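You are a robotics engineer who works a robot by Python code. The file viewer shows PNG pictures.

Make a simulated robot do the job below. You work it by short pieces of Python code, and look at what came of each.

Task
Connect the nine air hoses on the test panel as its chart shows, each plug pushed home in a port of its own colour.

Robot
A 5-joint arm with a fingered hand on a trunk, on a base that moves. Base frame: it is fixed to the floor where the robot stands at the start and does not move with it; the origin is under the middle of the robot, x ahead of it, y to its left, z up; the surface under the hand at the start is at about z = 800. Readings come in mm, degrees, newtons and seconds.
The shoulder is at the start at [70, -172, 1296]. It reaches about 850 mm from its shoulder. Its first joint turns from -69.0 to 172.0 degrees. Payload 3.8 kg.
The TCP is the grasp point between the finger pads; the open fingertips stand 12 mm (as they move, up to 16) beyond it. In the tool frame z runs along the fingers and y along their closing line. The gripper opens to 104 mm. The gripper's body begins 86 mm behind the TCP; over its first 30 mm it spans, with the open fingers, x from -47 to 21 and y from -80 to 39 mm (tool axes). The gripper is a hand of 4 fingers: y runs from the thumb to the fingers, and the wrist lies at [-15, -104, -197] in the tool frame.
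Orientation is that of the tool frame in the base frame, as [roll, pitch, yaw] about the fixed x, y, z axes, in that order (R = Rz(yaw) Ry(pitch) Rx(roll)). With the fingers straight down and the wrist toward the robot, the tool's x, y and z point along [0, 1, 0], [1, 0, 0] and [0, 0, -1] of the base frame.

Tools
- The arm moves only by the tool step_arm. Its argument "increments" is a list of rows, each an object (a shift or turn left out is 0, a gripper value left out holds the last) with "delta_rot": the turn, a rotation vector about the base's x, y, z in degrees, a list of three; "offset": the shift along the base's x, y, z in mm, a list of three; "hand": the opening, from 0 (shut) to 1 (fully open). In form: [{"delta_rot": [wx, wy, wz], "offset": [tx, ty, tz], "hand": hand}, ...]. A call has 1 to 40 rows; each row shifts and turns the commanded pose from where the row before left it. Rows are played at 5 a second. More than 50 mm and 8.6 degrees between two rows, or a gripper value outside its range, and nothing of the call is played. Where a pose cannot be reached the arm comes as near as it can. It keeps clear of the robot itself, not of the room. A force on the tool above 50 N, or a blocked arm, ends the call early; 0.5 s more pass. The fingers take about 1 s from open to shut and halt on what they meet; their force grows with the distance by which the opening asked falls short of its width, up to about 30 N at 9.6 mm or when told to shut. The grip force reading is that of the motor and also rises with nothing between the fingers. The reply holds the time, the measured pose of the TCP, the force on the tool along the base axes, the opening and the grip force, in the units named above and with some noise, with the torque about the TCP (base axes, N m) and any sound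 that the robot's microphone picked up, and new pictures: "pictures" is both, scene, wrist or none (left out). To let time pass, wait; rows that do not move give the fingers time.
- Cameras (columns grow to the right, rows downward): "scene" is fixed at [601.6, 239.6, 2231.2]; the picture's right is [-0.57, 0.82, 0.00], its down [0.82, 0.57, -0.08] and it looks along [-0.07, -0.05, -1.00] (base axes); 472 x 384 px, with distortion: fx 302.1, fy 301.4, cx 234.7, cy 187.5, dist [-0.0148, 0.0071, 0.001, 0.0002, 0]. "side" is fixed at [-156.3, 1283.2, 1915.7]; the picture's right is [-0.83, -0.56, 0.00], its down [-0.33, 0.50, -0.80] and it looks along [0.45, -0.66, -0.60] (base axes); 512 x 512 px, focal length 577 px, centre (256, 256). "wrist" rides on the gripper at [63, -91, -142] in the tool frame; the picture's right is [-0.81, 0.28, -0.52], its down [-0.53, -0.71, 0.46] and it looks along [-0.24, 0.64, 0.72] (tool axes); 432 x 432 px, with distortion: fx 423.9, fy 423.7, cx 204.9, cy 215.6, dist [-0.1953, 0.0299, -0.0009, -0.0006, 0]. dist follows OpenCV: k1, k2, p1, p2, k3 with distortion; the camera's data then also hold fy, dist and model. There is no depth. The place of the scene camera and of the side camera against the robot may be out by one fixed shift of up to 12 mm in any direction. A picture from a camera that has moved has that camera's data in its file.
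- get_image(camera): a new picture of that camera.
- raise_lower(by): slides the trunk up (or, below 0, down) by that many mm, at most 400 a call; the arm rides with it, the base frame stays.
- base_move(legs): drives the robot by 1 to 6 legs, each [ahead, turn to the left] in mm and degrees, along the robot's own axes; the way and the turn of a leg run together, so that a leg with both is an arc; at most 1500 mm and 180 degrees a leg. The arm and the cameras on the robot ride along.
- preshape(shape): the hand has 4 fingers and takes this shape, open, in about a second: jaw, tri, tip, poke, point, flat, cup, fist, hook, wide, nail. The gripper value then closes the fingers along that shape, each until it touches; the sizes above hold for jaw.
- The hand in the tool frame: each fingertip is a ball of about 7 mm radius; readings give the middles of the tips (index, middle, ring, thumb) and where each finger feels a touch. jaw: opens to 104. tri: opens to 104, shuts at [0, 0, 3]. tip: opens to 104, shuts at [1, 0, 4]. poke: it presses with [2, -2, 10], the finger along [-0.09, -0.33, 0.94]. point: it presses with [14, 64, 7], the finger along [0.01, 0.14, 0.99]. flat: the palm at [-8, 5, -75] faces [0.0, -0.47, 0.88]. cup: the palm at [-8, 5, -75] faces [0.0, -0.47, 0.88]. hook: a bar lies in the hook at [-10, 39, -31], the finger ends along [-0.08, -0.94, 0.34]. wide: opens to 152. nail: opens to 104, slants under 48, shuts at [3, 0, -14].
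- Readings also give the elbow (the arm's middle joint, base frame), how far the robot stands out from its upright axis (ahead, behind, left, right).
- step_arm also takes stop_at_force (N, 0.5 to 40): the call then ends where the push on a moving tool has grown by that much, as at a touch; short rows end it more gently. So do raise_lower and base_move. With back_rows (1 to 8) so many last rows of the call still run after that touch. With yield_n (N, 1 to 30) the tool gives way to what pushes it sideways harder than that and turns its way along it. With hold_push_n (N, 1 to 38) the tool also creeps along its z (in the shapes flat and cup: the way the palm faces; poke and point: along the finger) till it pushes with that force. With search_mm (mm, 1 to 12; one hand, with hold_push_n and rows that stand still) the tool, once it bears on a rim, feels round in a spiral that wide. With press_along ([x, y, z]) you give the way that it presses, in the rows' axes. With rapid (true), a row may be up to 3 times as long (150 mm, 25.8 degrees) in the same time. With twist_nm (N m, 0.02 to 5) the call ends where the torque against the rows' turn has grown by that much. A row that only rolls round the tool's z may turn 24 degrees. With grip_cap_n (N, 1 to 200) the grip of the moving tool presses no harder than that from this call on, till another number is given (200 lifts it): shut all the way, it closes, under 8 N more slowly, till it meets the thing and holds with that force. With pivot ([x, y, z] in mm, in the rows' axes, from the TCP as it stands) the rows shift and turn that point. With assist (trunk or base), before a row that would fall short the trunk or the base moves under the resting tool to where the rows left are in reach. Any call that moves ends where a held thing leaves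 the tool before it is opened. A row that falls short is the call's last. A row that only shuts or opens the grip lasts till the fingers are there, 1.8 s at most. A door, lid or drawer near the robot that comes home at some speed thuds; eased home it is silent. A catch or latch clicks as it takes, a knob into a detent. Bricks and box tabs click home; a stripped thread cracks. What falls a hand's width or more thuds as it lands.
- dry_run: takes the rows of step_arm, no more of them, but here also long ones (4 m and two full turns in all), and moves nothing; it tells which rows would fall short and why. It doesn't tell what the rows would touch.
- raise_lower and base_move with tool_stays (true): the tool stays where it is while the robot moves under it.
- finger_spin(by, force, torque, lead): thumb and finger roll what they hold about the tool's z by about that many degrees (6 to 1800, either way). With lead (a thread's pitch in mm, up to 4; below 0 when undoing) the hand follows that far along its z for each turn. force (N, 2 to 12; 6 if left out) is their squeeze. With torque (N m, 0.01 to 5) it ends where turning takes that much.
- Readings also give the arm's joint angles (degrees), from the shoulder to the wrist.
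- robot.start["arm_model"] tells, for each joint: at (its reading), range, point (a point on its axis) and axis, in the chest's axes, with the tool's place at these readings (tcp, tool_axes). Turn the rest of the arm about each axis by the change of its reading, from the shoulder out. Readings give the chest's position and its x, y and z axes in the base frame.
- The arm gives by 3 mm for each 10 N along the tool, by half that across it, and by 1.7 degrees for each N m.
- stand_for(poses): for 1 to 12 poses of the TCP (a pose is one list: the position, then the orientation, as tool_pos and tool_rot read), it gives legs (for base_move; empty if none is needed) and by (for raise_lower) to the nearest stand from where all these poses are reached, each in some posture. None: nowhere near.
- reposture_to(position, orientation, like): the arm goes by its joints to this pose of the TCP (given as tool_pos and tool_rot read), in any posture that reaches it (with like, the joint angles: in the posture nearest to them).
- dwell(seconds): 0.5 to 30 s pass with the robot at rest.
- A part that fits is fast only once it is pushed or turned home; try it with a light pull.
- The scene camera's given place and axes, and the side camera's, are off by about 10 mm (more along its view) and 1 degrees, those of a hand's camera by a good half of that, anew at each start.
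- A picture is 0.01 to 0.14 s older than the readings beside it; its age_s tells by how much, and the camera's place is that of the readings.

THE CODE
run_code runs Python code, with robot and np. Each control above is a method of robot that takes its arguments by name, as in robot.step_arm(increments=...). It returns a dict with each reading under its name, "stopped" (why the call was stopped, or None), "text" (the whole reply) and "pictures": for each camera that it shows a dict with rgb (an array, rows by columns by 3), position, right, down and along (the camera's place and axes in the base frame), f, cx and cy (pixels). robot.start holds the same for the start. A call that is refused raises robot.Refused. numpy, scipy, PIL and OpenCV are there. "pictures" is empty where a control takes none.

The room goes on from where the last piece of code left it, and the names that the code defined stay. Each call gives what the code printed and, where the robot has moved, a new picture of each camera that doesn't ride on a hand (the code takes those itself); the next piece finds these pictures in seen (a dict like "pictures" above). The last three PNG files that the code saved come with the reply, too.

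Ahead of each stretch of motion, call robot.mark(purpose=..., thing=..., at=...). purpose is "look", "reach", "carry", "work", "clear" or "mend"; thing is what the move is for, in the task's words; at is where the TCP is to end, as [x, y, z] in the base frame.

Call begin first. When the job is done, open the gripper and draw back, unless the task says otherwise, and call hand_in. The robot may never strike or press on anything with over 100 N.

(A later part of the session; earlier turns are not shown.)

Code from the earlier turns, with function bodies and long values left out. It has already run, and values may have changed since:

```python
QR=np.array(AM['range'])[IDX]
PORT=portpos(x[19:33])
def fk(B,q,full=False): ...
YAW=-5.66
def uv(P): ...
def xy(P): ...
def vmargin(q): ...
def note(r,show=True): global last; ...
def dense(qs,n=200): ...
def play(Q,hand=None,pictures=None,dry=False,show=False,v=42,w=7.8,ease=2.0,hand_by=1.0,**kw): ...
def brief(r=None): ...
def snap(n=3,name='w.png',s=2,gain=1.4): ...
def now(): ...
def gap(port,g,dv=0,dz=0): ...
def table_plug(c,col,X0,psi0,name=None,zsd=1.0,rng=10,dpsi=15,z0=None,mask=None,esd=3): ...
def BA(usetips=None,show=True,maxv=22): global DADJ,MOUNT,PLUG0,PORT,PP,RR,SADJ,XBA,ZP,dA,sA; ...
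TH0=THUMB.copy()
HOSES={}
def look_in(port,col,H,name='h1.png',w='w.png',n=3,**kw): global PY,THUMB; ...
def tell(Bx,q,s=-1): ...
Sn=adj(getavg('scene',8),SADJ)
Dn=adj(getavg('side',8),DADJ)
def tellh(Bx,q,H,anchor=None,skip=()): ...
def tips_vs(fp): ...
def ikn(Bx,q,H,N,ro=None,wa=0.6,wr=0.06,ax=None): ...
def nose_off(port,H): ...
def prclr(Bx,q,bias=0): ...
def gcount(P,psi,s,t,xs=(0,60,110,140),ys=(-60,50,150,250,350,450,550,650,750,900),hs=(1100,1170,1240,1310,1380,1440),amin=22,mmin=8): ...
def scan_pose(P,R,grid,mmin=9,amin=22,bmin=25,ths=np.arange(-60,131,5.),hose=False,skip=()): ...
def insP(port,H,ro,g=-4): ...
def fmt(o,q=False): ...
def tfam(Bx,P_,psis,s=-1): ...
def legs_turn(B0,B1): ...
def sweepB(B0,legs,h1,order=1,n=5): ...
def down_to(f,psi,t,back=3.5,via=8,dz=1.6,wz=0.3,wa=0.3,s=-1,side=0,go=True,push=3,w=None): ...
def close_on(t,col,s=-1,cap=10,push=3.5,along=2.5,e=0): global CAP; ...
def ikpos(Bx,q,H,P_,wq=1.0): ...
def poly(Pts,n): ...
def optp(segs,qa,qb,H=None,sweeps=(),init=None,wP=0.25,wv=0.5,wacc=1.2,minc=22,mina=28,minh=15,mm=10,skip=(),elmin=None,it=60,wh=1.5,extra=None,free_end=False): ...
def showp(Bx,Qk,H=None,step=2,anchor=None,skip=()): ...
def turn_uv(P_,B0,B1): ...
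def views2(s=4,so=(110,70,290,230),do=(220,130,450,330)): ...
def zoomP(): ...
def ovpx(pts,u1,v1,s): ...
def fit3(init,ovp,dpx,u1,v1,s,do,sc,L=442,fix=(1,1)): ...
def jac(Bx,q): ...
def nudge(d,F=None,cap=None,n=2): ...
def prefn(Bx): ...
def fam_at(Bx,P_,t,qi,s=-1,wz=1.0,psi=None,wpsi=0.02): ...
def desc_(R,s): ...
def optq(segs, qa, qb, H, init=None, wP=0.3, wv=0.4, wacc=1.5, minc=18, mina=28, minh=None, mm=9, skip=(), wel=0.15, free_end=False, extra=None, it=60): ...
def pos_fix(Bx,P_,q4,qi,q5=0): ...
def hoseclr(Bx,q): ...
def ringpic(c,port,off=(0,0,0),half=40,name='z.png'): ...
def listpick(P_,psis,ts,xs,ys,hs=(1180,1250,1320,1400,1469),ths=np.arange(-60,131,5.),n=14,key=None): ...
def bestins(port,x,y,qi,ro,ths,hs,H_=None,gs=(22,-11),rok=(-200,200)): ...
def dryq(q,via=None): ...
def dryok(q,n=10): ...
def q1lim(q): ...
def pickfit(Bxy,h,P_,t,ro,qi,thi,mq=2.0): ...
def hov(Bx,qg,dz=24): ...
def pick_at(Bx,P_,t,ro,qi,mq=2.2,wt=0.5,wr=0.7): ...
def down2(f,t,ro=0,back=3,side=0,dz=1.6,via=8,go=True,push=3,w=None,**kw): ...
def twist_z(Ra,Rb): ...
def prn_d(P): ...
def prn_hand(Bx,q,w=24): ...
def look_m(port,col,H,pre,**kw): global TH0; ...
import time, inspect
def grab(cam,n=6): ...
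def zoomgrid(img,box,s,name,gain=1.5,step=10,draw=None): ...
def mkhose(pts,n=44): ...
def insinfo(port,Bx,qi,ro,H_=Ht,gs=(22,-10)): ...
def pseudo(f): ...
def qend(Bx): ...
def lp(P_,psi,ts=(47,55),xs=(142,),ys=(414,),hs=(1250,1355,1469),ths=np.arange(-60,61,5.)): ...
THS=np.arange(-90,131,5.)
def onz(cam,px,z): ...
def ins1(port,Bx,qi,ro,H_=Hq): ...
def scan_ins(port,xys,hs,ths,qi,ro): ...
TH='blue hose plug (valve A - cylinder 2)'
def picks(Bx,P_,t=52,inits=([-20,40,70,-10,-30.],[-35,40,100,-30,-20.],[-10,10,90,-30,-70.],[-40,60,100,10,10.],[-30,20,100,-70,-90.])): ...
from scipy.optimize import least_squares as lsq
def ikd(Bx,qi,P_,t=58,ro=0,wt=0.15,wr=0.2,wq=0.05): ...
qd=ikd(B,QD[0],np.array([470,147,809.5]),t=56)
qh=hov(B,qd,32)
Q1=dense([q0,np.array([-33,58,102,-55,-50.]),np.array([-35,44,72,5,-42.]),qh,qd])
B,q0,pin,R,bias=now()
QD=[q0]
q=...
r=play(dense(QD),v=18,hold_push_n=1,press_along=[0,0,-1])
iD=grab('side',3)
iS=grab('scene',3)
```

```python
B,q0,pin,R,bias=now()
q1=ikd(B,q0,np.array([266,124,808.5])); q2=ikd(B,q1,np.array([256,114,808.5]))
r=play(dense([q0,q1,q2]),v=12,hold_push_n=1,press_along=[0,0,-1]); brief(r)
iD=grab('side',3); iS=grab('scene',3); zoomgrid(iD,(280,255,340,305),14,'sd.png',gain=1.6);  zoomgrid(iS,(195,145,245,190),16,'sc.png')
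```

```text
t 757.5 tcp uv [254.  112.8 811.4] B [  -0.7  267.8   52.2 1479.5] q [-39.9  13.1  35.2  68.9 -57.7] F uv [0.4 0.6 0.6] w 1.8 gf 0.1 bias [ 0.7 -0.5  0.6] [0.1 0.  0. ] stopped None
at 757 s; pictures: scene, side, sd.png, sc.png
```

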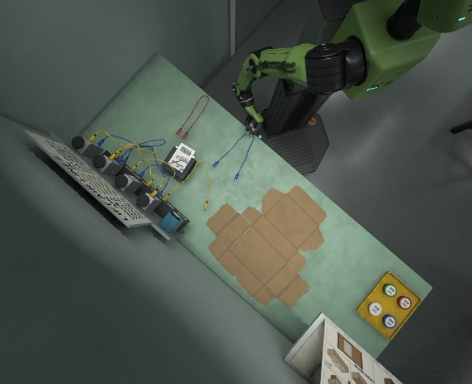

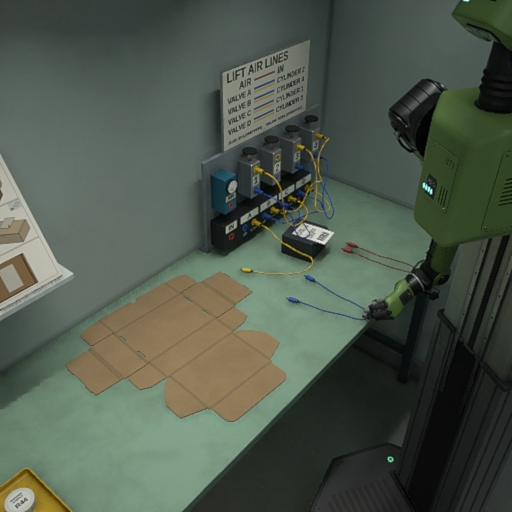

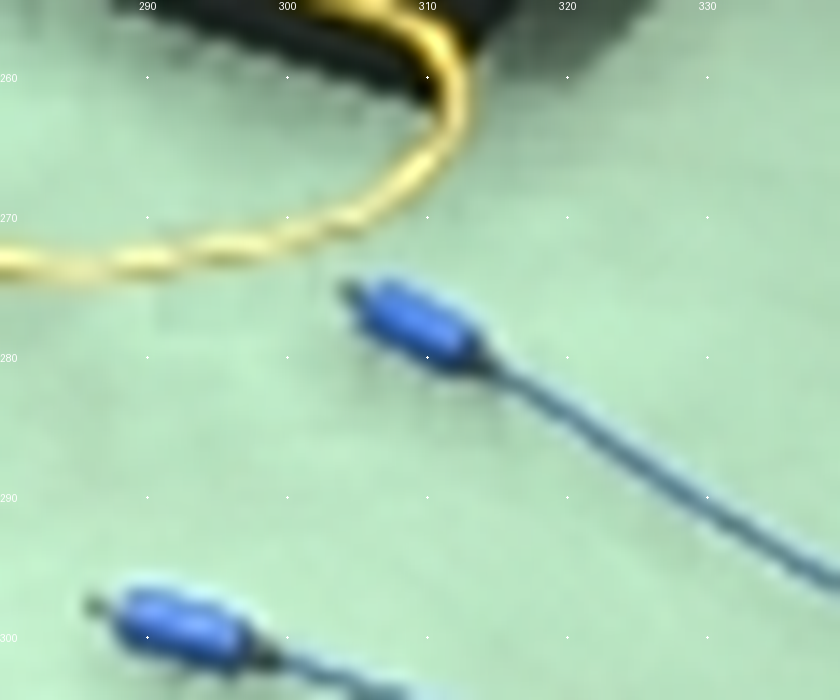

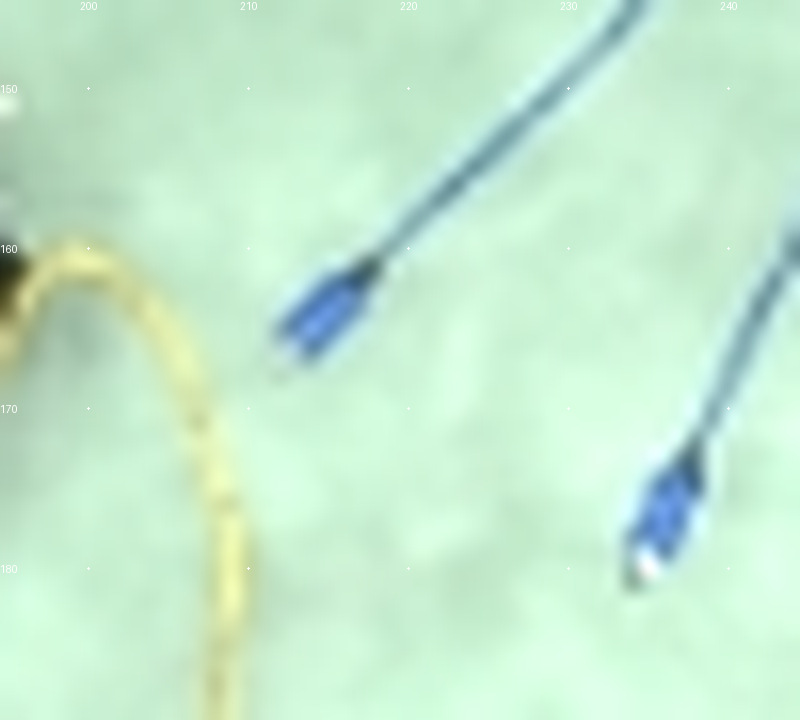

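```python
a=onz(Dn,(304.3,275.2),807); b=onz(Dn,(314.6,280.6),807); a2=onz(Sn,(212.3,167),807); b2=onz(Sn,(218,161),807)
print(a,b,a2,b2)
Pc=np.r_[(onz(Dn,(309.4,277.8),807)+onz(Sn,(214.8,164.2),807))[:2]/2,808.5]; psi=np.degrees(np.arctan2(*((a-b)+(a2-b2))[[1,0]]))+YAW; print(Pc,psi)
B,q0,pin,R,bias=now()
qg=pick_at(B,Pc-[4,0,0],51,0,np.array([-25,29,25,58,-33.])); qh=hov(B,qg,25); print(tell(B,qg),tell(B,qh),prn_hand(B,qg))
q1=ikd(B,q0,np.array([272,114,822.])); q2=ikd(B,(q1+qh)/2,np.array([365,102,845.]))
Q1=dense([q0,q1,q2,qh])
robot.mark(purpose='reach',thing=TH,at=[float(round(x)) for x in xy(Pc)])
r=play(Q1,v=32,hand=27/104); brief(r)
c=snap()
f=table_plug(c,'b',xy(np.r_[Pc[:2],ZP]),psi,'h1.png',mask=TH0+[-6,22],esd=3,rng=10,dpsi=15)
```

```text
[490.17  84.98 807.  ] [450.49  86.18 807.  ] [489.37  83.61 807.  ] [450.19  84.84 807.  ]
[471.11  84.45 808.5 ] -7.407881668675828
[467.  84. 808.] q [-20.  29.  12.  67. -33.] hd/t/roll [ 1.8 51.  -0. ] {'table_hand': 15} [0, 97, 32] [467.  84. 833.] q [-23.  30.  14.  73. -33.] hd/t/roll [ 6.2 54.   3.1] {'table_hand': 40} [24, 108, 37] [(60, 19), (70, 9), (75, 10)]
t 759.8 tcp uv [466.1  83.9 837.1] B [  -0.8  267.6   52.2 1479.5] q [-23.7  30.4  15.   72.3 -32.7] F uv [-1.1 -0.2  0. ] w 27.9 gf 0.1 bias [1.2 0.2 0.7] [ 0.1 -0.1 -0.1] stopped None
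on bench [471.83  86.87 807.39] [-8.47  0.76] sd [1.5  1.12 0.66 0.66 0.41] 121 121 0.23
at 760 s; pictures: scene, side, w.png, h1.png
```

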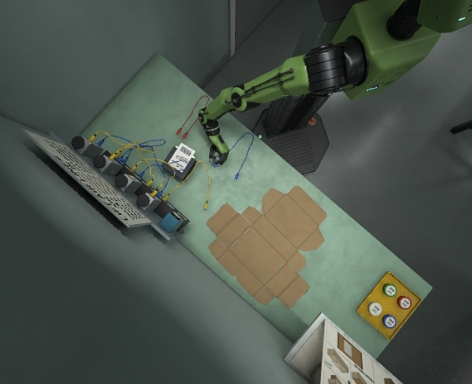

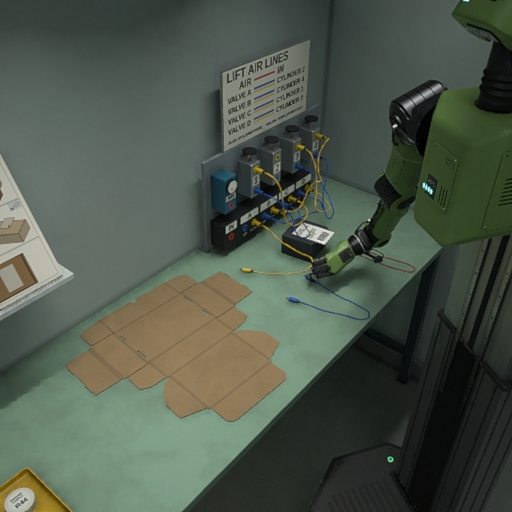

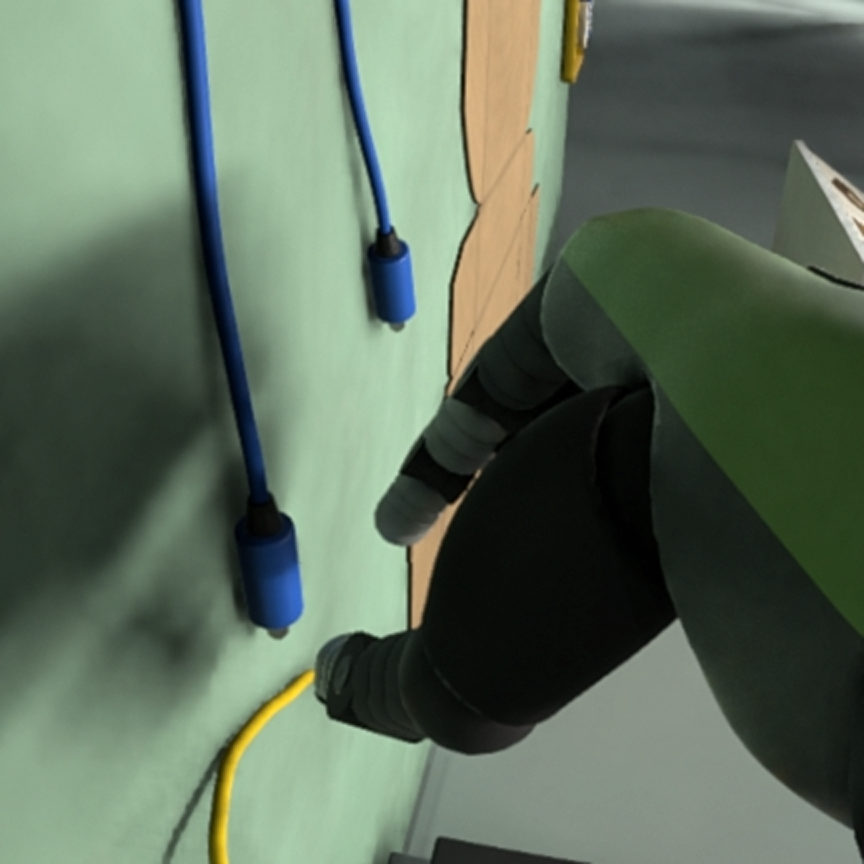

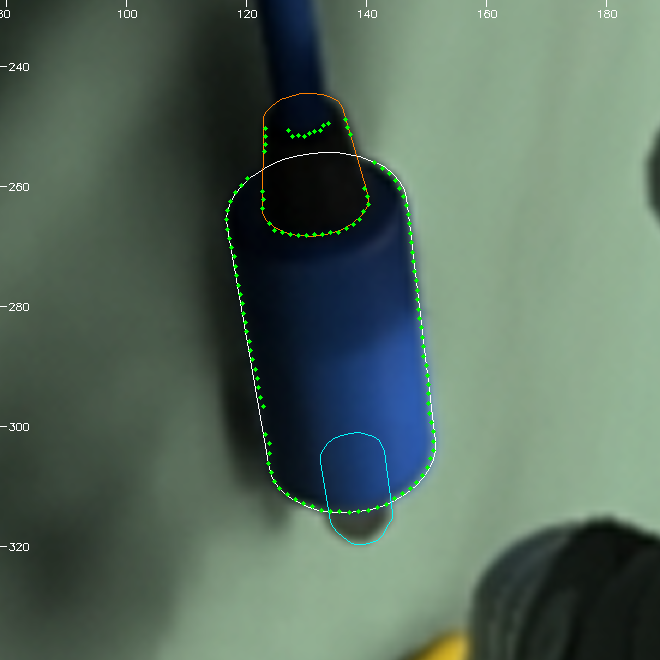

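```python
down2(f,49.5,2,back=5,w=25)
c=snap()
f3=table_plug(c,'b',f['X'],f['x'][3],'h1.png',mask=TH0+[-6,22],esd=3,rng=5,dpsi=5); tips_vs(f3)
```

```text
via [466.  87. 816.] q [-25.  30.  20.  64. -30.] hd/t/roll [ 3.4 49.5  2. ] {'table_hand': 24} [7, 105, 32]
end [466.  87. 808.] q [-20.  29.  12.  67. -30.] hd/t/roll [ 0.5 49.5  2. ] {'table_hand': 16} [-1, 97, 33]
None [0.4, 0.6, 0.3] [None, None, None, [1.8, -23.3, 11.7]] z 807.6
t 762.5 F [0.8, 1.0, 3.7] w 24.0 gf 0.0 tips [1.1, 19.7, 4.3] [-1.2, -20.3, 2.9] touch [None, None, None, [2.6, -23.8, 12.3]] z 807.7 None
index/thumb along [-9.6 -2.9] across [ 19.8 -19.8] z [807.4 808.7]
on bench [471.72  88.14 806.47] [-6.28  0.9 ] sd [2.   1.38 0.77 2.16 1.37] 63 64 0.36
index/thumb along [-8.7 -3.6] across [ 18.8 -20.9] z [807.4 808.7]
at 762 s; pictures: scene, side, w.png, h1.png
```

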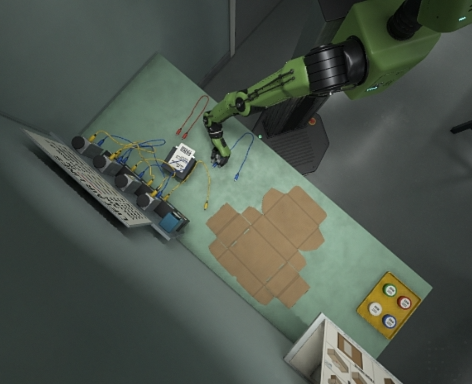

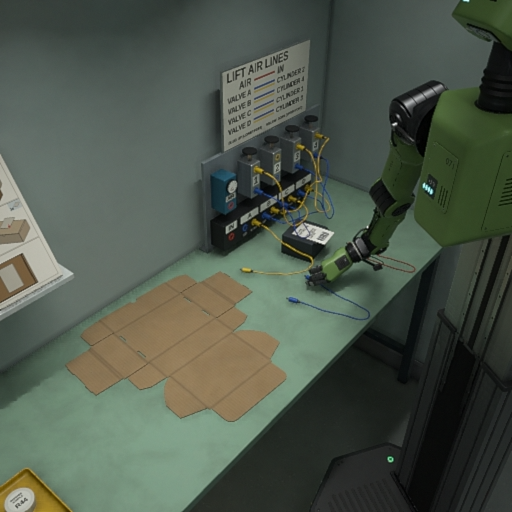

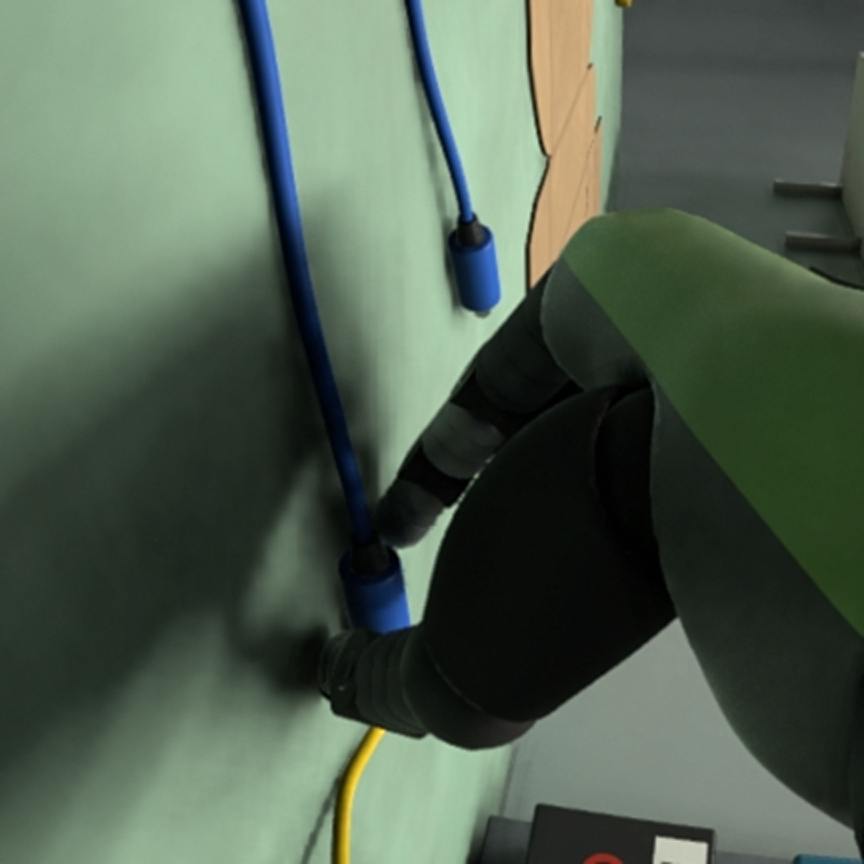

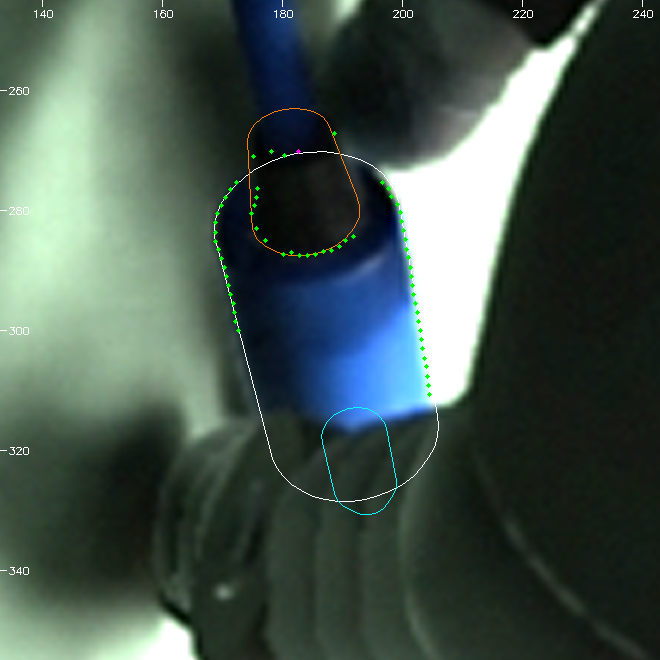

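```python
H=close_on(49.5,'b',along=5,e=2,push=5)
print(H)
```

```text
t 764.4 F [0.3, 0.6, 3.7] w 6.9 gf 10.0 tips [1.2, 9.5, 4.4] [-1.1, -13.2, 2.8] touch [[1.3, 7.7, 6.1], None, None, [-0.7, -8.2, 4.0]] z 807.8 [ 1.1 -0.3]
in hand [-2.1  -0.26  7.53 49.02 -3.87] sd [0.45 0.55 1.   0.73 1.19] 41 41 0.24
rings {}
plug centre from the tips middle: along 4.3, outward 0.9; tips apart 22.9 w 6.9 gf 10.0 [[1.3, 7.7, 6.1], None, None, [-0.7, -8.2, 4.0]]
   e from the tips 0.8
{'s': -1, 'X': array([-2.1 , -0.26,  7.53]), 'a': array([-0.65, -0.07,  0.75]), 't': np.float64(49.01693969568015), 'e': np.float64(-3.873278060004881)}
at 764 s; pictures: scene, side, w.png, h1.png
```

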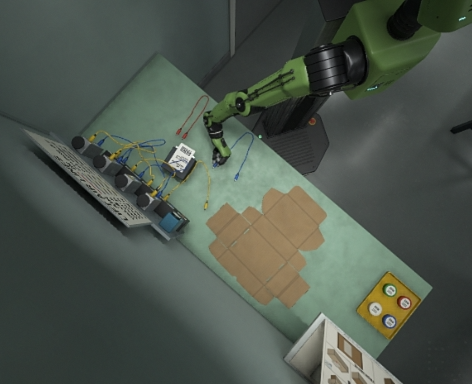

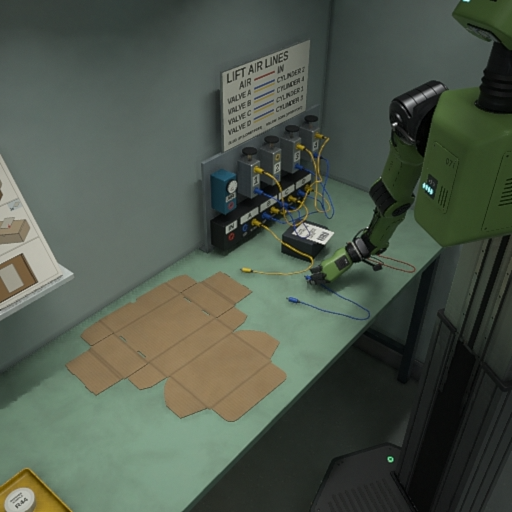

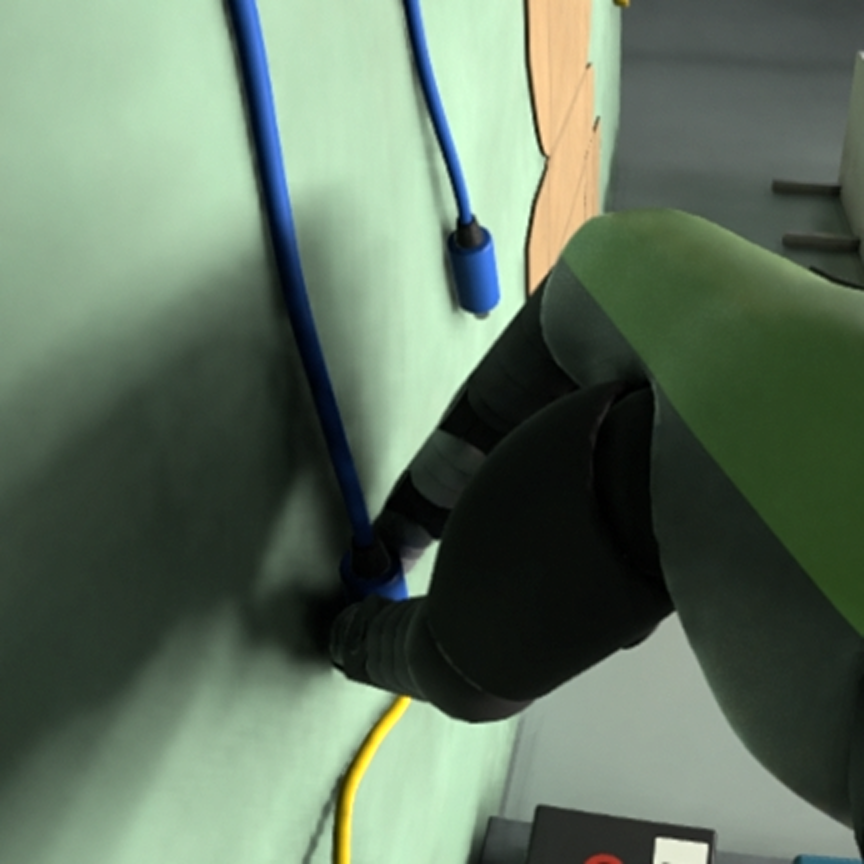

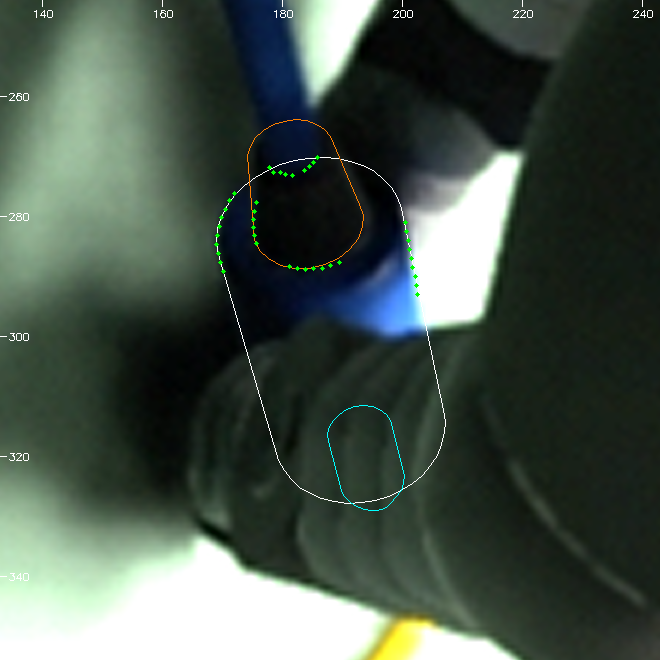

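```python
B,q0,pin,R,bias=now()
print('yellow twin',onz(Sn,(206.5,205),807),onz(Dn,(246.5,270),807))
HOSES['y4']=mkhose([(717,28,870),(670,26,865),(620,28,852),(570,30,842),(525,30,830),(500,48,815),(510,85,804),(560,135,804),(635,175,807)],100)
for h in (1362,1390,1410,1430):
    insinfo('Ab',np.array([B[0],B[1],B[2],h]),[-9,49,54,-54,-75],-75,H_=H,gs=(-10,))
Bl=B.copy(); Bl[3]=1400
qb=ikn(Bl,np.array([-9,49,54,-54,-75.]),H,gap('Ab',24),ro=-75,wr=0.01)
K=optq([(B,poly([(471,87,807),(474,88,835),(520,106,895),(575,130,965)],12)),(Bl,poly([(575,130,885),(640,115,880),(697,74,870)],9))],q0,qb,H,[q0,np.array([-33,36,55,40,-35.]),np.array([-35,50,90,-25,-45.]),qb],wP=0.15,minh=20,minc=22)
for q in K[0]: print(tellh(B,q,H),'m %.0f'%vmargin(q[None])[0])
for q in K[1]: print(tellh(Bl,q,H),'m %.0f'%vmargin(q[None])[0])
```

```text
yellow twin [641.41 182.18 807.  ] [643.77 180.76 807.  ]
   Ab [  -2.  269.   52. 1362.] [731.  74. 870.] hd 0 el 0 roll -85 q [ -6.  48.  57. -60. -81.] [-10, 100, 38] {'manifold_hand': 19} m 55 {} {'face': 8.1}
   Ab [  -2.  269.   52. 1390.] [731.  74. 870.] hd 0 el 0 roll -83 q [ -3.  46.  50. -53. -80.] [-10, 96, 37] {'manifold_hand': 19} m 48 {} {'face': 8.1}
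   Ab [  -2.  269.   52. 1410.] [731.  74. 870.] hd 0 el 0 roll -80 q [ -1.  44.  45. -47. -80.] [-10, 93, 36] {'manifold_hand': 19} m 43 {} {'face': 8.1}
   Ab [  -2.  269.   52. 1430.] [731.  74. 870.] hd 0 el 0 roll -78 q [  2.  43.  37. -41. -81.] [-10, 91, 35] {'manifold_hand': 19} m 35 {} {'face': 8.1}
cost 544
[470.  88. 808.] hd 2 el 1 roll 2 q [-20.  29.  11.  68. -30.] [-1, 96, 15] {'table_hand': 16} m 9
[475.  88. 821.] hd 7 el 3 roll 1 q [-25.  31.  21.  65. -32.] [13, 108, 17] {'table_hand': 28} m 19
[480.  89. 836.] hd 12 el 4 roll -1 q [-31.  33.  30.  61. -34.] [28, 111, 23] {} m 28
[488.  91. 853.] hd 17 el 5 roll -4 q [-36.  36.  38.  58. -36.] [40, 112, 36] {} m 30
[498.  95. 869.] hd 22 el 6 roll -8 q [-40.  39.  46.  53. -39.] [39, 117, 53] {} m 26
[509. 100. 885.] hd 28 el 6 roll -13 q [-44.  43.  53.  48. -41.] [44, 126, 56] {} m 22
[521. 105. 899.] hd 33 el 6 roll -18 q [-48.  47.  59.  42. -44.] [56, 140, 54] {} m 18
[533. 110. 912.] hd 39 el 5 roll -24 q [-51.  52.  65.  37. -47.] [69, 155, 57] {} m 15
[545. 116. 922.] hd 44 el 3 roll -30 q [-54.  56.  70.  30. -50.] [82, 171, 63] {} m 12
[557. 123. 930.] hd 48 el 2 roll -36 q [-56.  60.  74.  24. -52.] [94, 185, 70] {} m 10
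[570. 130. 937.] hd 52 el -0 roll -42 q [-57.  62.  77.  17. -55.] [97, 196, 79] {} m 9
[584. 134. 941.] hd 53 el -2 roll -48 q [-57.  64.  80.   9. -58.] [99, 203, 85] {} m 9
[584. 134. 862.] hd 53 el -2 roll -48 q [-57.  64.  80.   9. -58.] [40, 125, 33] {} m 9
[599. 133. 865.] hd 52 el -2 roll -54 q [-56.  64.  82.   1. -60.] [42, 127, 36] {} m 10
[616. 129. 867.] hd 48 el -2 roll -59 q [-53.  63.  83.  -7. -63.] [44, 127, 42] {} m 13
[633. 123. 869.] hd 43 el -2 roll -65 q [-49.  60.  82. -15. -65.] [44, 125, 43] {} m 17
[651. 114. 869.] hd 36 el -1 roll -69 q [-43.  57.  81. -23. -67.] [43, 123, 43] {} m 23
[668. 104. 869.] hd 29 el 1 roll -73 q [-36.  54.  78. -32. -69.] [38, 124, 41] {} m 30
[683.  92. 868.] hd 20 el 1 roll -77 q [-28.  50.  73. -40. -71.] [34, 130, 39] {} m 38
[694.  81. 868.] hd 10 el 1 roll -80 q [-20.  48.  67. -48. -72.] [28, 143, 39] {} m 46
[697.  74. 870.] hd -0 el 0 roll -82 q [-11.  45.  60. -56. -74.] [24, 127, 37] {} m 55
at 764 s; pictures: none, as the robot has not moved
```

```python
def plugpose(Bx,q,H_):
    p,R=fk(Bx,q)[:2]; a=R@H_['a']; X=uv(p+R@H_['X'])
    return X,np.degrees(np.arctan2(a[1],a[0]))-YAW,np.degrees(np.arcsin(a[2])),np.degrees(np.arcsin(R[2,1]))
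for h,P_ in ((1480,(575,130,880)),(1480,(575,130,930)),(1480,(640,120,900)),(1480,(640,120,950)),(1480,(575,130,980)),(1480,(660,110,880))):
    Bx=B.copy(); Bx[3]=h; row=[]
    for q5 in (-15,-25,-35,-45,-55):
        s_=lsq(lambda x: plugpose(Bx,np.r_[x,0,q5],H)[0]-P_,[-35,45,70.]); q=np.r_[s_.x,0,q5]
        X,hd,el,ro=plugpose(Bx,q,H)
        row.append('%s hd%.0f el%.0f r%.0f'%(q.round().astype(int).tolist(),hd,el,ro) if s_.cost<1 else '-')
    print(h,P_,' | '.join(row))
```

```text
1480 (575, 130, 880) [-42, 49, 74, 0, -15] hd-0 el-5 r-21 | [-42, 49, 74, 0, -25] hd7 el-2 r-26 | [-42, 48, 74, 0, -35] hd14 el1 r-32 | [-42, 47, 74, 0, -45] hd21 el2 r-38 | [-42, 46, 73, 0, -55] hd28 el4 r-44
1480 (575, 130, 930) [-56, 65, 85, 0, -15] hd16 el-8 r-29 | [-56, 64, 84, 0, -25] hd23 el-6 r-34 | [-56, 63, 84, 0, -35] hd30 el-4 r-39 | [-55, 62, 84, 0, -45] hd37 el-3 r-44 | [-55, 61, 83, 0, -55] hd45 el-2 r-49
1480 (640, 120, 900) [-36, 52, 67, 0, -15] hd-3 el-0 r-23 | [-36, 51, 67, 0, -25] hd4 el3 r-29 | [-36, 50, 67, 0, -35] hd11 el5 r-35 | [-36, 50, 66, 0, -45] hd18 el7 r-41 | [-36, 49, 66, 0, -55] hd26 el7 r-48
1480 (640, 120, 950) [-51, 66, 78, 0, -15] hd13 el-2 r-33 | [-51, 65, 77, 0, -25] hd20 el-0 r-38 | [-51, 64, 77, 0, -35] hd28 el1 r-43 | [-50, 64, 77, 0, -45] hd35 el1 r-49 | [-50, 63, 76, 0, -55] hd42 el1 r-55
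1480 (575, 130, 980) - | - | - | - | -
1480 (660, 110, 880) [-27, 47, 57, 0, -15] hd-12 el1 r-21 | [-27, 47, 57, 0, -25] hd-5 el4 r-27 | [-27, 46, 57, 0, -35] hd2 el7 r-33 | [-27, 45, 56, 0, -45] hd10 el8 r-40 | [-27, 45, 56, 0, -55] hd17 el9 r-47
at 764 s; pictures: none, as the robot has not moved
```

```python
def ik4(Bx,qi,P_,q4,hd,H_,el=0,wa=0.3):
    def res_(x):
        q=np.r_[x[:3],q4,x[3]]; X,h_,e_,r_=plugpose(Bx,q,H_)
        return np.r_[X-P_,wa*(h_-hd),wa*0.5*(e_-el)]
    x=lsq(res_,np.r_[qi[:3],qi[4]]).x; return np.r_[x[:3],q4,x[3]]
qs=[q0]
for P_,q4,hd in (((473,88,828),63,6),((505,102,858),45,9),((560,124,876),18,8),((610,128,900),-10,6),((648,118,938),-36,4)):
    qs.append(ik4(B,qs[-1],np.array(P_,float),q4,hd,H))
Q1=dense(qs)
for q in list(Q1[::14])+[qs[-1]]: print(tellh(B,q,H),'m %.0f'%vmargin(q[None])[0],min(x[0] for x in prn_hand(B,q)))
Bl=B.copy(); Bl[3]=1418
qb=ikn(Bl,np.array([-9,49,54,-54,-75.]),H,gap('Ab',24),ro=-75,wr=0.01)
Q2=dense([qs[-1],(qs[-1]+qb)/2,qb])
for q in list(Q2[::25])+[qb]: print(tellh(Bl,q,H),'m %.0f'%vmargin(q[None])[0],min(x[0] for x in prn_hand(Bl,q)))
```

```text
[470.  88. 808.] hd 2 el 1 roll 2 q [-20.  29.  11.  68. -30.] [-1, 96, 15] {'table_hand': 16} m 9 64
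[469.  87. 816.] hd 4 el -0 roll 3 q [-24.  30.  17.  66. -28.] [7, 104, 17] {'table_hand': 25} m 15 63
[471.  87. 824.] hd 6 el -1 roll 4 q [-27.  31.  24.  64. -27.] [15, 113, 20] {} m 22 61
[476.  89. 833.] hd 7 el -2 roll 4 q [-31.  33.  30.  61. -25.] [25, 111, 24] {} m 28 59
[482.  89. 842.] hd 9 el -4 roll 3 q [-35.  35.  37.  57. -23.] [34, 110, 27] {} m 31 55
[491.  92. 850.] hd 10 el -5 roll 2 q [-38.  38.  44.  51. -21.] [40, 111, 33] {} m 28 50
[505. 102. 858.] hd 11 el -6 roll -1 q [-40.  41.  50.  45. -20.] [37, 113, 42] {} m 26 50
[523. 113. 865.] hd 11 el -5 roll -4 q [-41.  43.  56.  37. -20.] [43, 117, 53] {} m 25 57
[542. 120. 871.] hd 11 el -5 roll -10 q [-42.  46.  62.  28. -20.] [54, 126, 55] {} m 24 67
[559. 124. 876.] hd 9 el -5 roll -15 q [-43.  48.  66.  19. -20.] [64, 138, 57] {} m 23 74
[577. 128. 882.] hd 7 el -3 roll -21 q [-42.  50.  71.   8. -21.] [68, 150, 61] {} m 24 78
[598. 130. 893.] hd 7 el -0 roll -29 q [-41.  51.  74.  -2. -25.] [76, 162, 67] {} m 25 82
[614. 126. 903.] hd 6 el 2 roll -37 q [-39.  51.  77. -13. -29.] [81, 173, 70] {} m 27 82
[629. 123. 916.] hd 5 el 4 roll -45 q [-37.  52.  79. -23. -34.] [86, 187, 73] {} m 29 88
[645. 119. 934.] hd 4 el 6 roll -53 q [-34.  52.  81. -34. -39.] [77, 196, 74] {} m 32 101
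[648. 118. 938.] hd 4 el 7 roll -55 q [-34.  52.  81. -36. -41.] [75, 194, 74] {} m 32 103
[648. 118. 876.] hd 4 el 7 roll -55 q [-34.  52.  81. -36. -41.] [53, 155, 47] {} m 32 72
[661. 109. 878.] hd 4 el 7 roll -58 q [-31.  51.  78. -38. -45.] [53, 153, 45] {} m 35 70
[672. 101. 878.] hd 3 el 7 roll -62 q [-28.  50.  75. -40. -49.] [50, 152, 46] {} m 38 69
[680.  94. 879.] hd 3 el 7 roll -65 q [-25.  49.  71. -42. -53.] [41, 152, 48] {} m 41 70
[687.  88. 878.] hd 3 el 7 roll -69 q [-21.  48.  68. -44. -57.] [34, 152, 50] {} m 45 70
[692.  82. 877.] hd 2 el 5 roll -72 q [-18.  47.  65. -46. -62.] [29, 145, 45] {} m 48 71
[695.  78. 875.] hd 1 el 4 roll -75 q [-15.  46.  62. -48. -66.] [26, 137, 41] {} m 51 71
[697.  75. 873.] hd 1 el 2 roll -78 q [-12.  45.  59. -50. -70.] [24, 131, 38] {} m 54 69
[697.  74. 870.] hd -0 el -0 roll -80 q [ -9.  44.  55. -52. -74.] [24, 125, 36] {} m 53 67
at 764 s; pictures: none, as the robot has not moved
```

```python
robot.mark(purpose='carry',thing=TH,at=[float(round(x)) for x in PORT['Ab']])
r=play(Q1,v=24,w=6,grip_cap_n=13); brief(r)
if not r['stopped']:
    r=note(robot.raise_lower(by=-62),False); brief(r)
iD=grab('side',1); iS=grab('scene',1)
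H2=look_in('Ab','b',H,sx=2,st=5,se=5,dts=(0,),rng=2.8,n=1)
zoomgrid(iS,(150,130,290,260),6,'sc.png'); zoomgrid(iD,(190,190,360,350),5,'sd.png',gain=1.8); c=snap(n=1)
```

```text
t 768.0 tcp uv [640.6 118.4 935.7] B [  -0.4  267.7   52.2 1479.2] q [-33.4  51.3  80.4 -35.8 -41.1] F uv [0.7 1.3 0. ] w 6.0 gf 6.0 bias [-0.7 -0.1 -0.6] [ 0.1 -0.   0.1] stopped None
t 769.5 tcp uv [641.9 118.8 875.2] B [  -0.8  267.1   52.2 1416.4] q [-33.6  51.5  80.7 -36.  -40.8] F uv [-0.5 -0.4  0.9] w 6.0 gf 5.6 bias [1.1 0.6 0.5] [0.1 0.  0.1] stopped None
in hand [-1.94 -1.06  8.02 48.67 -3.86] sd [0.41 0.5  0.86 0.81 1.01] 65 66 0.3
rings {'Ab': ([0.4, -0.1], 11.66, 48)}
plug centre from the tips middle: along 5.2, outward 0.7; tips apart 24.2 w 6.0 gf 5.6 [[2.0, 5.7, 3.7], None, None, [0.5, -8.1, 3.8]]
   e from the tips -0.3
nose-port uv [-73.3  43.6   6.5] axis off deg [4.3 6.6]
at 770 s; pictures: scene, side, sc.png, sd.png, w.png
```

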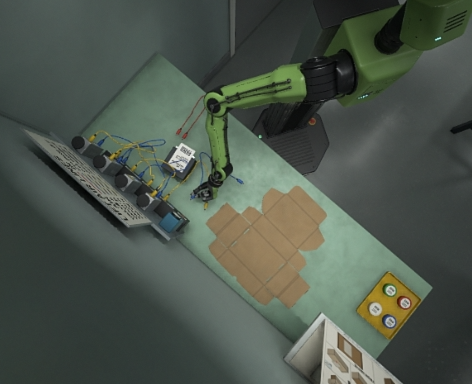

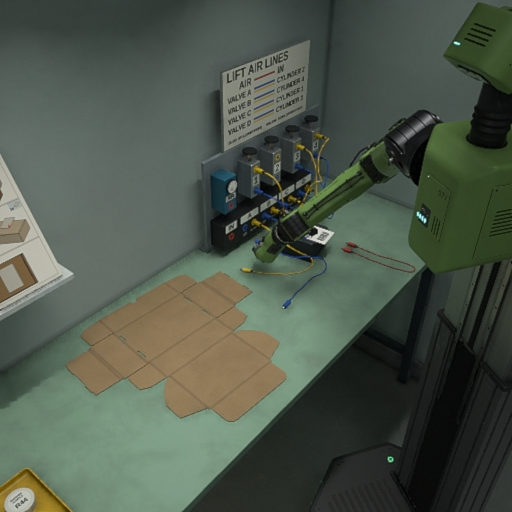

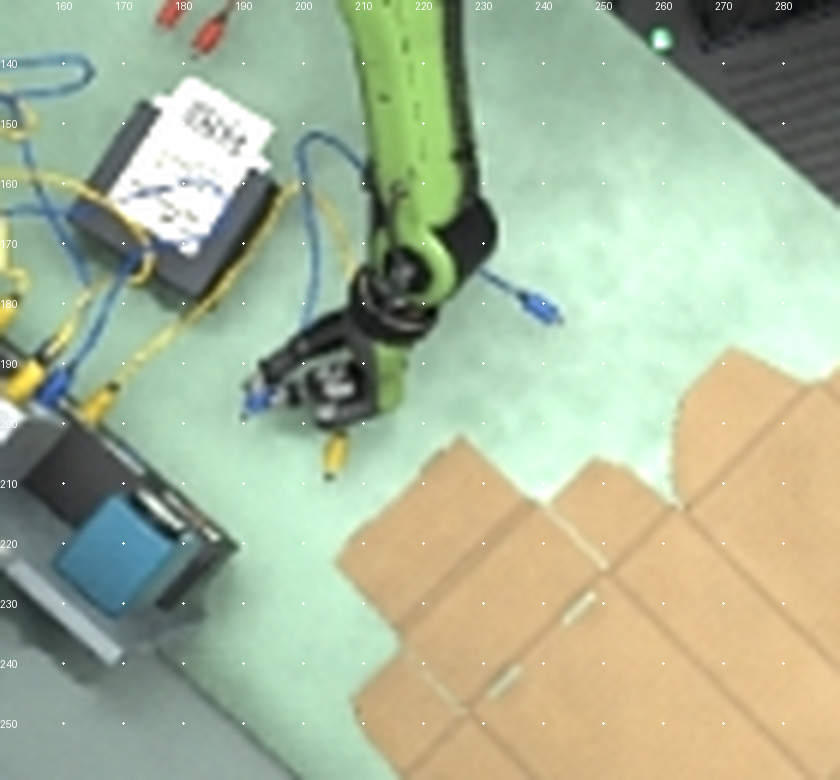

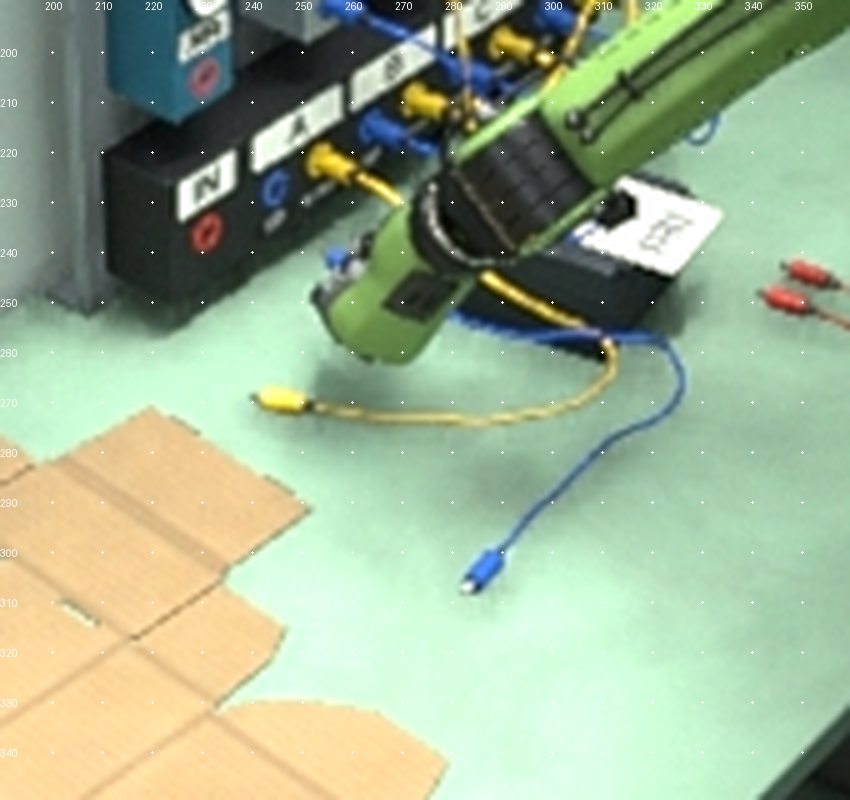

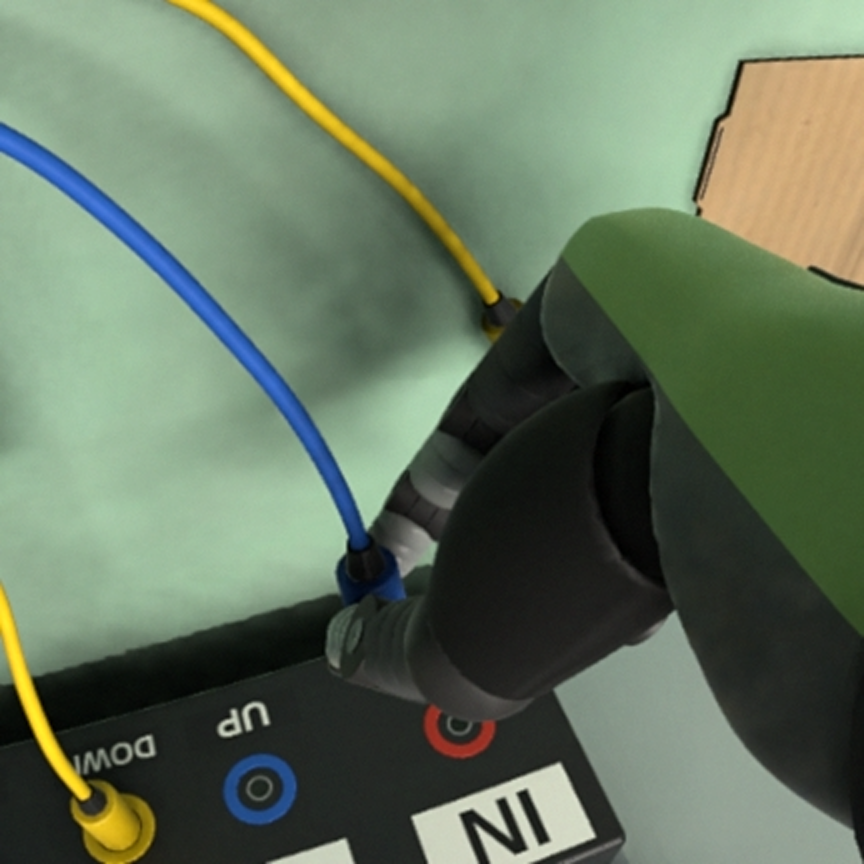

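```python
B,q0,pin,R,bias=now()
print(onz(Sn,(243,183),807),onz(Sn,(236,178.5),807),onz(Dn,(283,307),807),onz(Dn,(290,300),807))
t0=time.time()
for P_ in ((475,225),):
  for psi in (75,85,95,105):
    o=lp(P_,psi,ts=(48,56,62),xs=(-120,-80,-40,0,40),ys=(-60,0,60,130,200),hs=(1130,1190,1250,1310),ths=THS)
    o=[e for e in o if e[3][1]>=q1lim(e[3])+2]
    o.sort(key=lambda e: np.hypot(e[2][0],e[2][1]-268)+3*abs(e[2][2]-52)+0.5*(1400-e[2][3])-8*min(e[4],16))
    for e in o[:5]: print(psi,e[1],e[2].round(),e[3].round(),'m %.0f base %.0f arm %.0f'%e[4:7])
print(time.time()-t0)
```

```text
[451.16 242.39 807.  ] [456.81 203.63 807.  ] [450.62 244.94 807.  ] [453.68 207.21 807.  ]
75 48 [ -40.   60.   69. 1250.] [-55.  78.  80.  52. -21.] m 11 base 156 arm 36
75 48 [-120.  130.   85. 1250.] [-55.  62.  36.  87. -25.] m 11 base 225 arm 36
75 48 [ -80.   60.   74. 1250.] [-54.  75.  68.  61. -20.] m 12 base 190 arm 36
75 48 [ -40.   60.   85. 1310.] [-57.  60.  62.  62. -27.] m 9 base 138 arm 36
75 48 [ -80.   60.  100. 1310.] [-50.  49.  27.  86. -27.] m 16 base 135 arm 36
85 48 [-120.   60.   75. 1190.] [-55.  83.  56.  79. -19.] m 11 base 229 arm 45
85 48 [ -40.    0.   80. 1250.] [-57.  77.  73.  60. -22.] m 9 base 139 arm 45
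85 48 [-120.    0.   79. 1190.] [-52.  82.  56.  76. -16.] m 14 base 204 arm 45
85 48 [ -80.    0.   86. 1250.] [-56.  72.  56.  72. -22.] m 10 base 168 arm 45
85 48 [ -40.    0.  100. 1310.] [-56.  54.  46.  76. -29.] m 10 base 88 arm 45
95 56 [  40.  -60.   85. 1250.] [-57.  73.  82.  56. -32.] m 9 base 47 arm 32
95 56 [   0.  -60.   88. 1250.] [-56.  71.  70.  66. -31.] m 10 base 76 arm 32
95 56 [ -40.  -60.   95. 1250.] [-54.  66.  53.  78. -31.] m 12 base 97 arm 32
105 62 [ -40.  -60.   90. 1190.] [-54.  75.  55.  87. -34.] m 12 base 112 arm 33
105 56 [ -40.  -60.   87. 1190.] [-57.  82.  61.  81. -30.] m 9 base 121 arm 51
0.39555859565734863
at 770 s; pictures: none, as the robot has not moved
```

```python
for P_ in ((650,195,1215),(665,195,1220),(680,200,1225),(680,230,1225)):
    for qi in ([-15,70,118,-100,-45.],[-35,90,125,-100,-30.]):
        def res_(q):
            X,hd,el,ro=plugpose(B,q,H2)
            return np.r_[X-P_,0.2*(hd+10),0.03*(q-qi),2*np.maximum(0,QR[:,0]+10-q),2*np.maximum(0,q-QR[:,1]+10)]
        q=lsq(res_,np.array(qi)).x
        print(tellh(B,q,H2),'m %.0f'%vmargin(q[None])[0])
```

```text
[ 651.  196. 1214.] hd -7 el 44 roll -45 q [ -39.   89.  122. -106.  -11.] [136, 302, 85] {} m 9
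[ 651.  196. 1214.] hd -7 el 44 roll -44 q [ -39.   89.  122. -106.  -11.] [136, 302, 85] {} m 9
[ 665.  195. 1220.] hd -10 el 42 roll -46 q [ -30.   83.  119. -105.  -21.] [133, 295, 85] {} m 10
[ 665.  195. 1220.] hd -10 el 42 roll -46 q [ -31.   84.  119. -105.  -20.] [133, 295, 85] {} m 10
[ 680.  200. 1225.] hd -10 el 37 roll -52 q [ -19.   76.  115. -105.  -37.] [131, 290, 85] {} m 10
[ 680.  200. 1225.] hd -10 el 43 roll -45 q [ -29.   84.  117. -102.  -22.] [132, 289, 85] {} m 13
[ 680.  230. 1225.] hd -10 el 34 roll -51 q [ -12.   71.  117. -104.  -42.] [136, 295, 85] {} m 11
[ 680.  230. 1225.] hd -10 el 41 roll -43 q [-26.  83. 120. -99. -20.] [137, 305, 85] {} m 16
at 770 s; pictures: none, as the robot has not moved
```

```python
Bh=B.copy(); Bh[3]=1480
def ikh(Bx,P_,hd,qi,H_,wq=0.03,wh=0.2,mm=11):
    def res_(q):
        X,h_,el,ro=plugpose(Bx,q,H_)
        return np.r_[X-P_,wh*(h_-hd),wq*(q-qi),2*np.maximum(0,QR[:,0]+mm-q),2*np.maximum(0,q-QR[:,1]+mm),2*max(0,q1lim(q)+4-q[1])]
    return lsq(res_,np.array(qi,float)).x
qa=ikh(Bh,np.array([655,205,1222.]),-10,np.array([-20,66,114,-100,-45.]),H2); print(tellh(Bh,qa,H2))
Qu=dense([q0,(q0+qa)/2+np.array([-1,-1,4,0,0]),qa])
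for q in Qu[::40]: print(tellh(B,q,H2))
robot.mark(purpose='mend',thing=TH,at=[float(round(x)) for x in xy(np.array([655,205,1222.]))])
r=play(Qu,v=26,grip_cap_n=13); brief(r)
if not r['stopped']:
    r=note(robot.raise_lower(by=66),False); brief(r)
iD=grab('side',1); iS=grab('scene',1); c=snap(n=1)
zoomgrid(iS,(150,130,290,260),6,'sc.png'); zoomgrid(iD,(190,170,340,330),6,'sd.png',gain=1.8)
```

```text
[ 655.  205. 1222.] hd -10 el 28 roll -59 q [ -17.   66.  116. -104.  -42.] [143, 306, 85] {}
[649. 115. 874.] hd 4 el 7 roll -54 q [-34.  52.  81. -36. -41.] [50, 152, 44] {}
[657. 160. 919.] hd 3 el 10 roll -56 q [-31.  54.  90. -49. -41.] [65, 196, 85] {}
[662. 190. 971.] hd 2 el 13 roll -58 q [-28.  56.  98. -62. -41.] [64, 210, 85] {}
[ 664.  205. 1029.] hd -1 el 17 roll -60 q [-25.  59. 105. -76. -42.] [59, 233, 85] {}
[ 663.  210. 1093.] hd -5 el 22 roll -60 q [-21.  62. 111. -90. -42.] [67, 261, 85] {}
t 772.9 tcp uv [ 649.4  209.8 1156.5] B [  -0.7  267.1   52.2 1416.4] q [ -17.1   66.1  115.5 -103.4  -42.4] F uv [ 0.3  0.6 -0.8] w 6.0 gf 5.7 bias [ 0.1 -0.5  0.7] [ 0.  0. -0.] stopped None
t 774.5 tcp uv [ 649.7  210.3 1222.1] B [   1.1  266.9   52.2 1482. ] q [ -17.    66.1  115.5 -103.5  -42.5] F uv [-0.1 -0.3  0.9] w 6.3 gf 6.0 bias [-1.5  0.1  0.1] [ 0.1 -0.1 -0.1] stopped None
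at 775 s; pictures: scene, side, w.png, sc.png, sd.png
```

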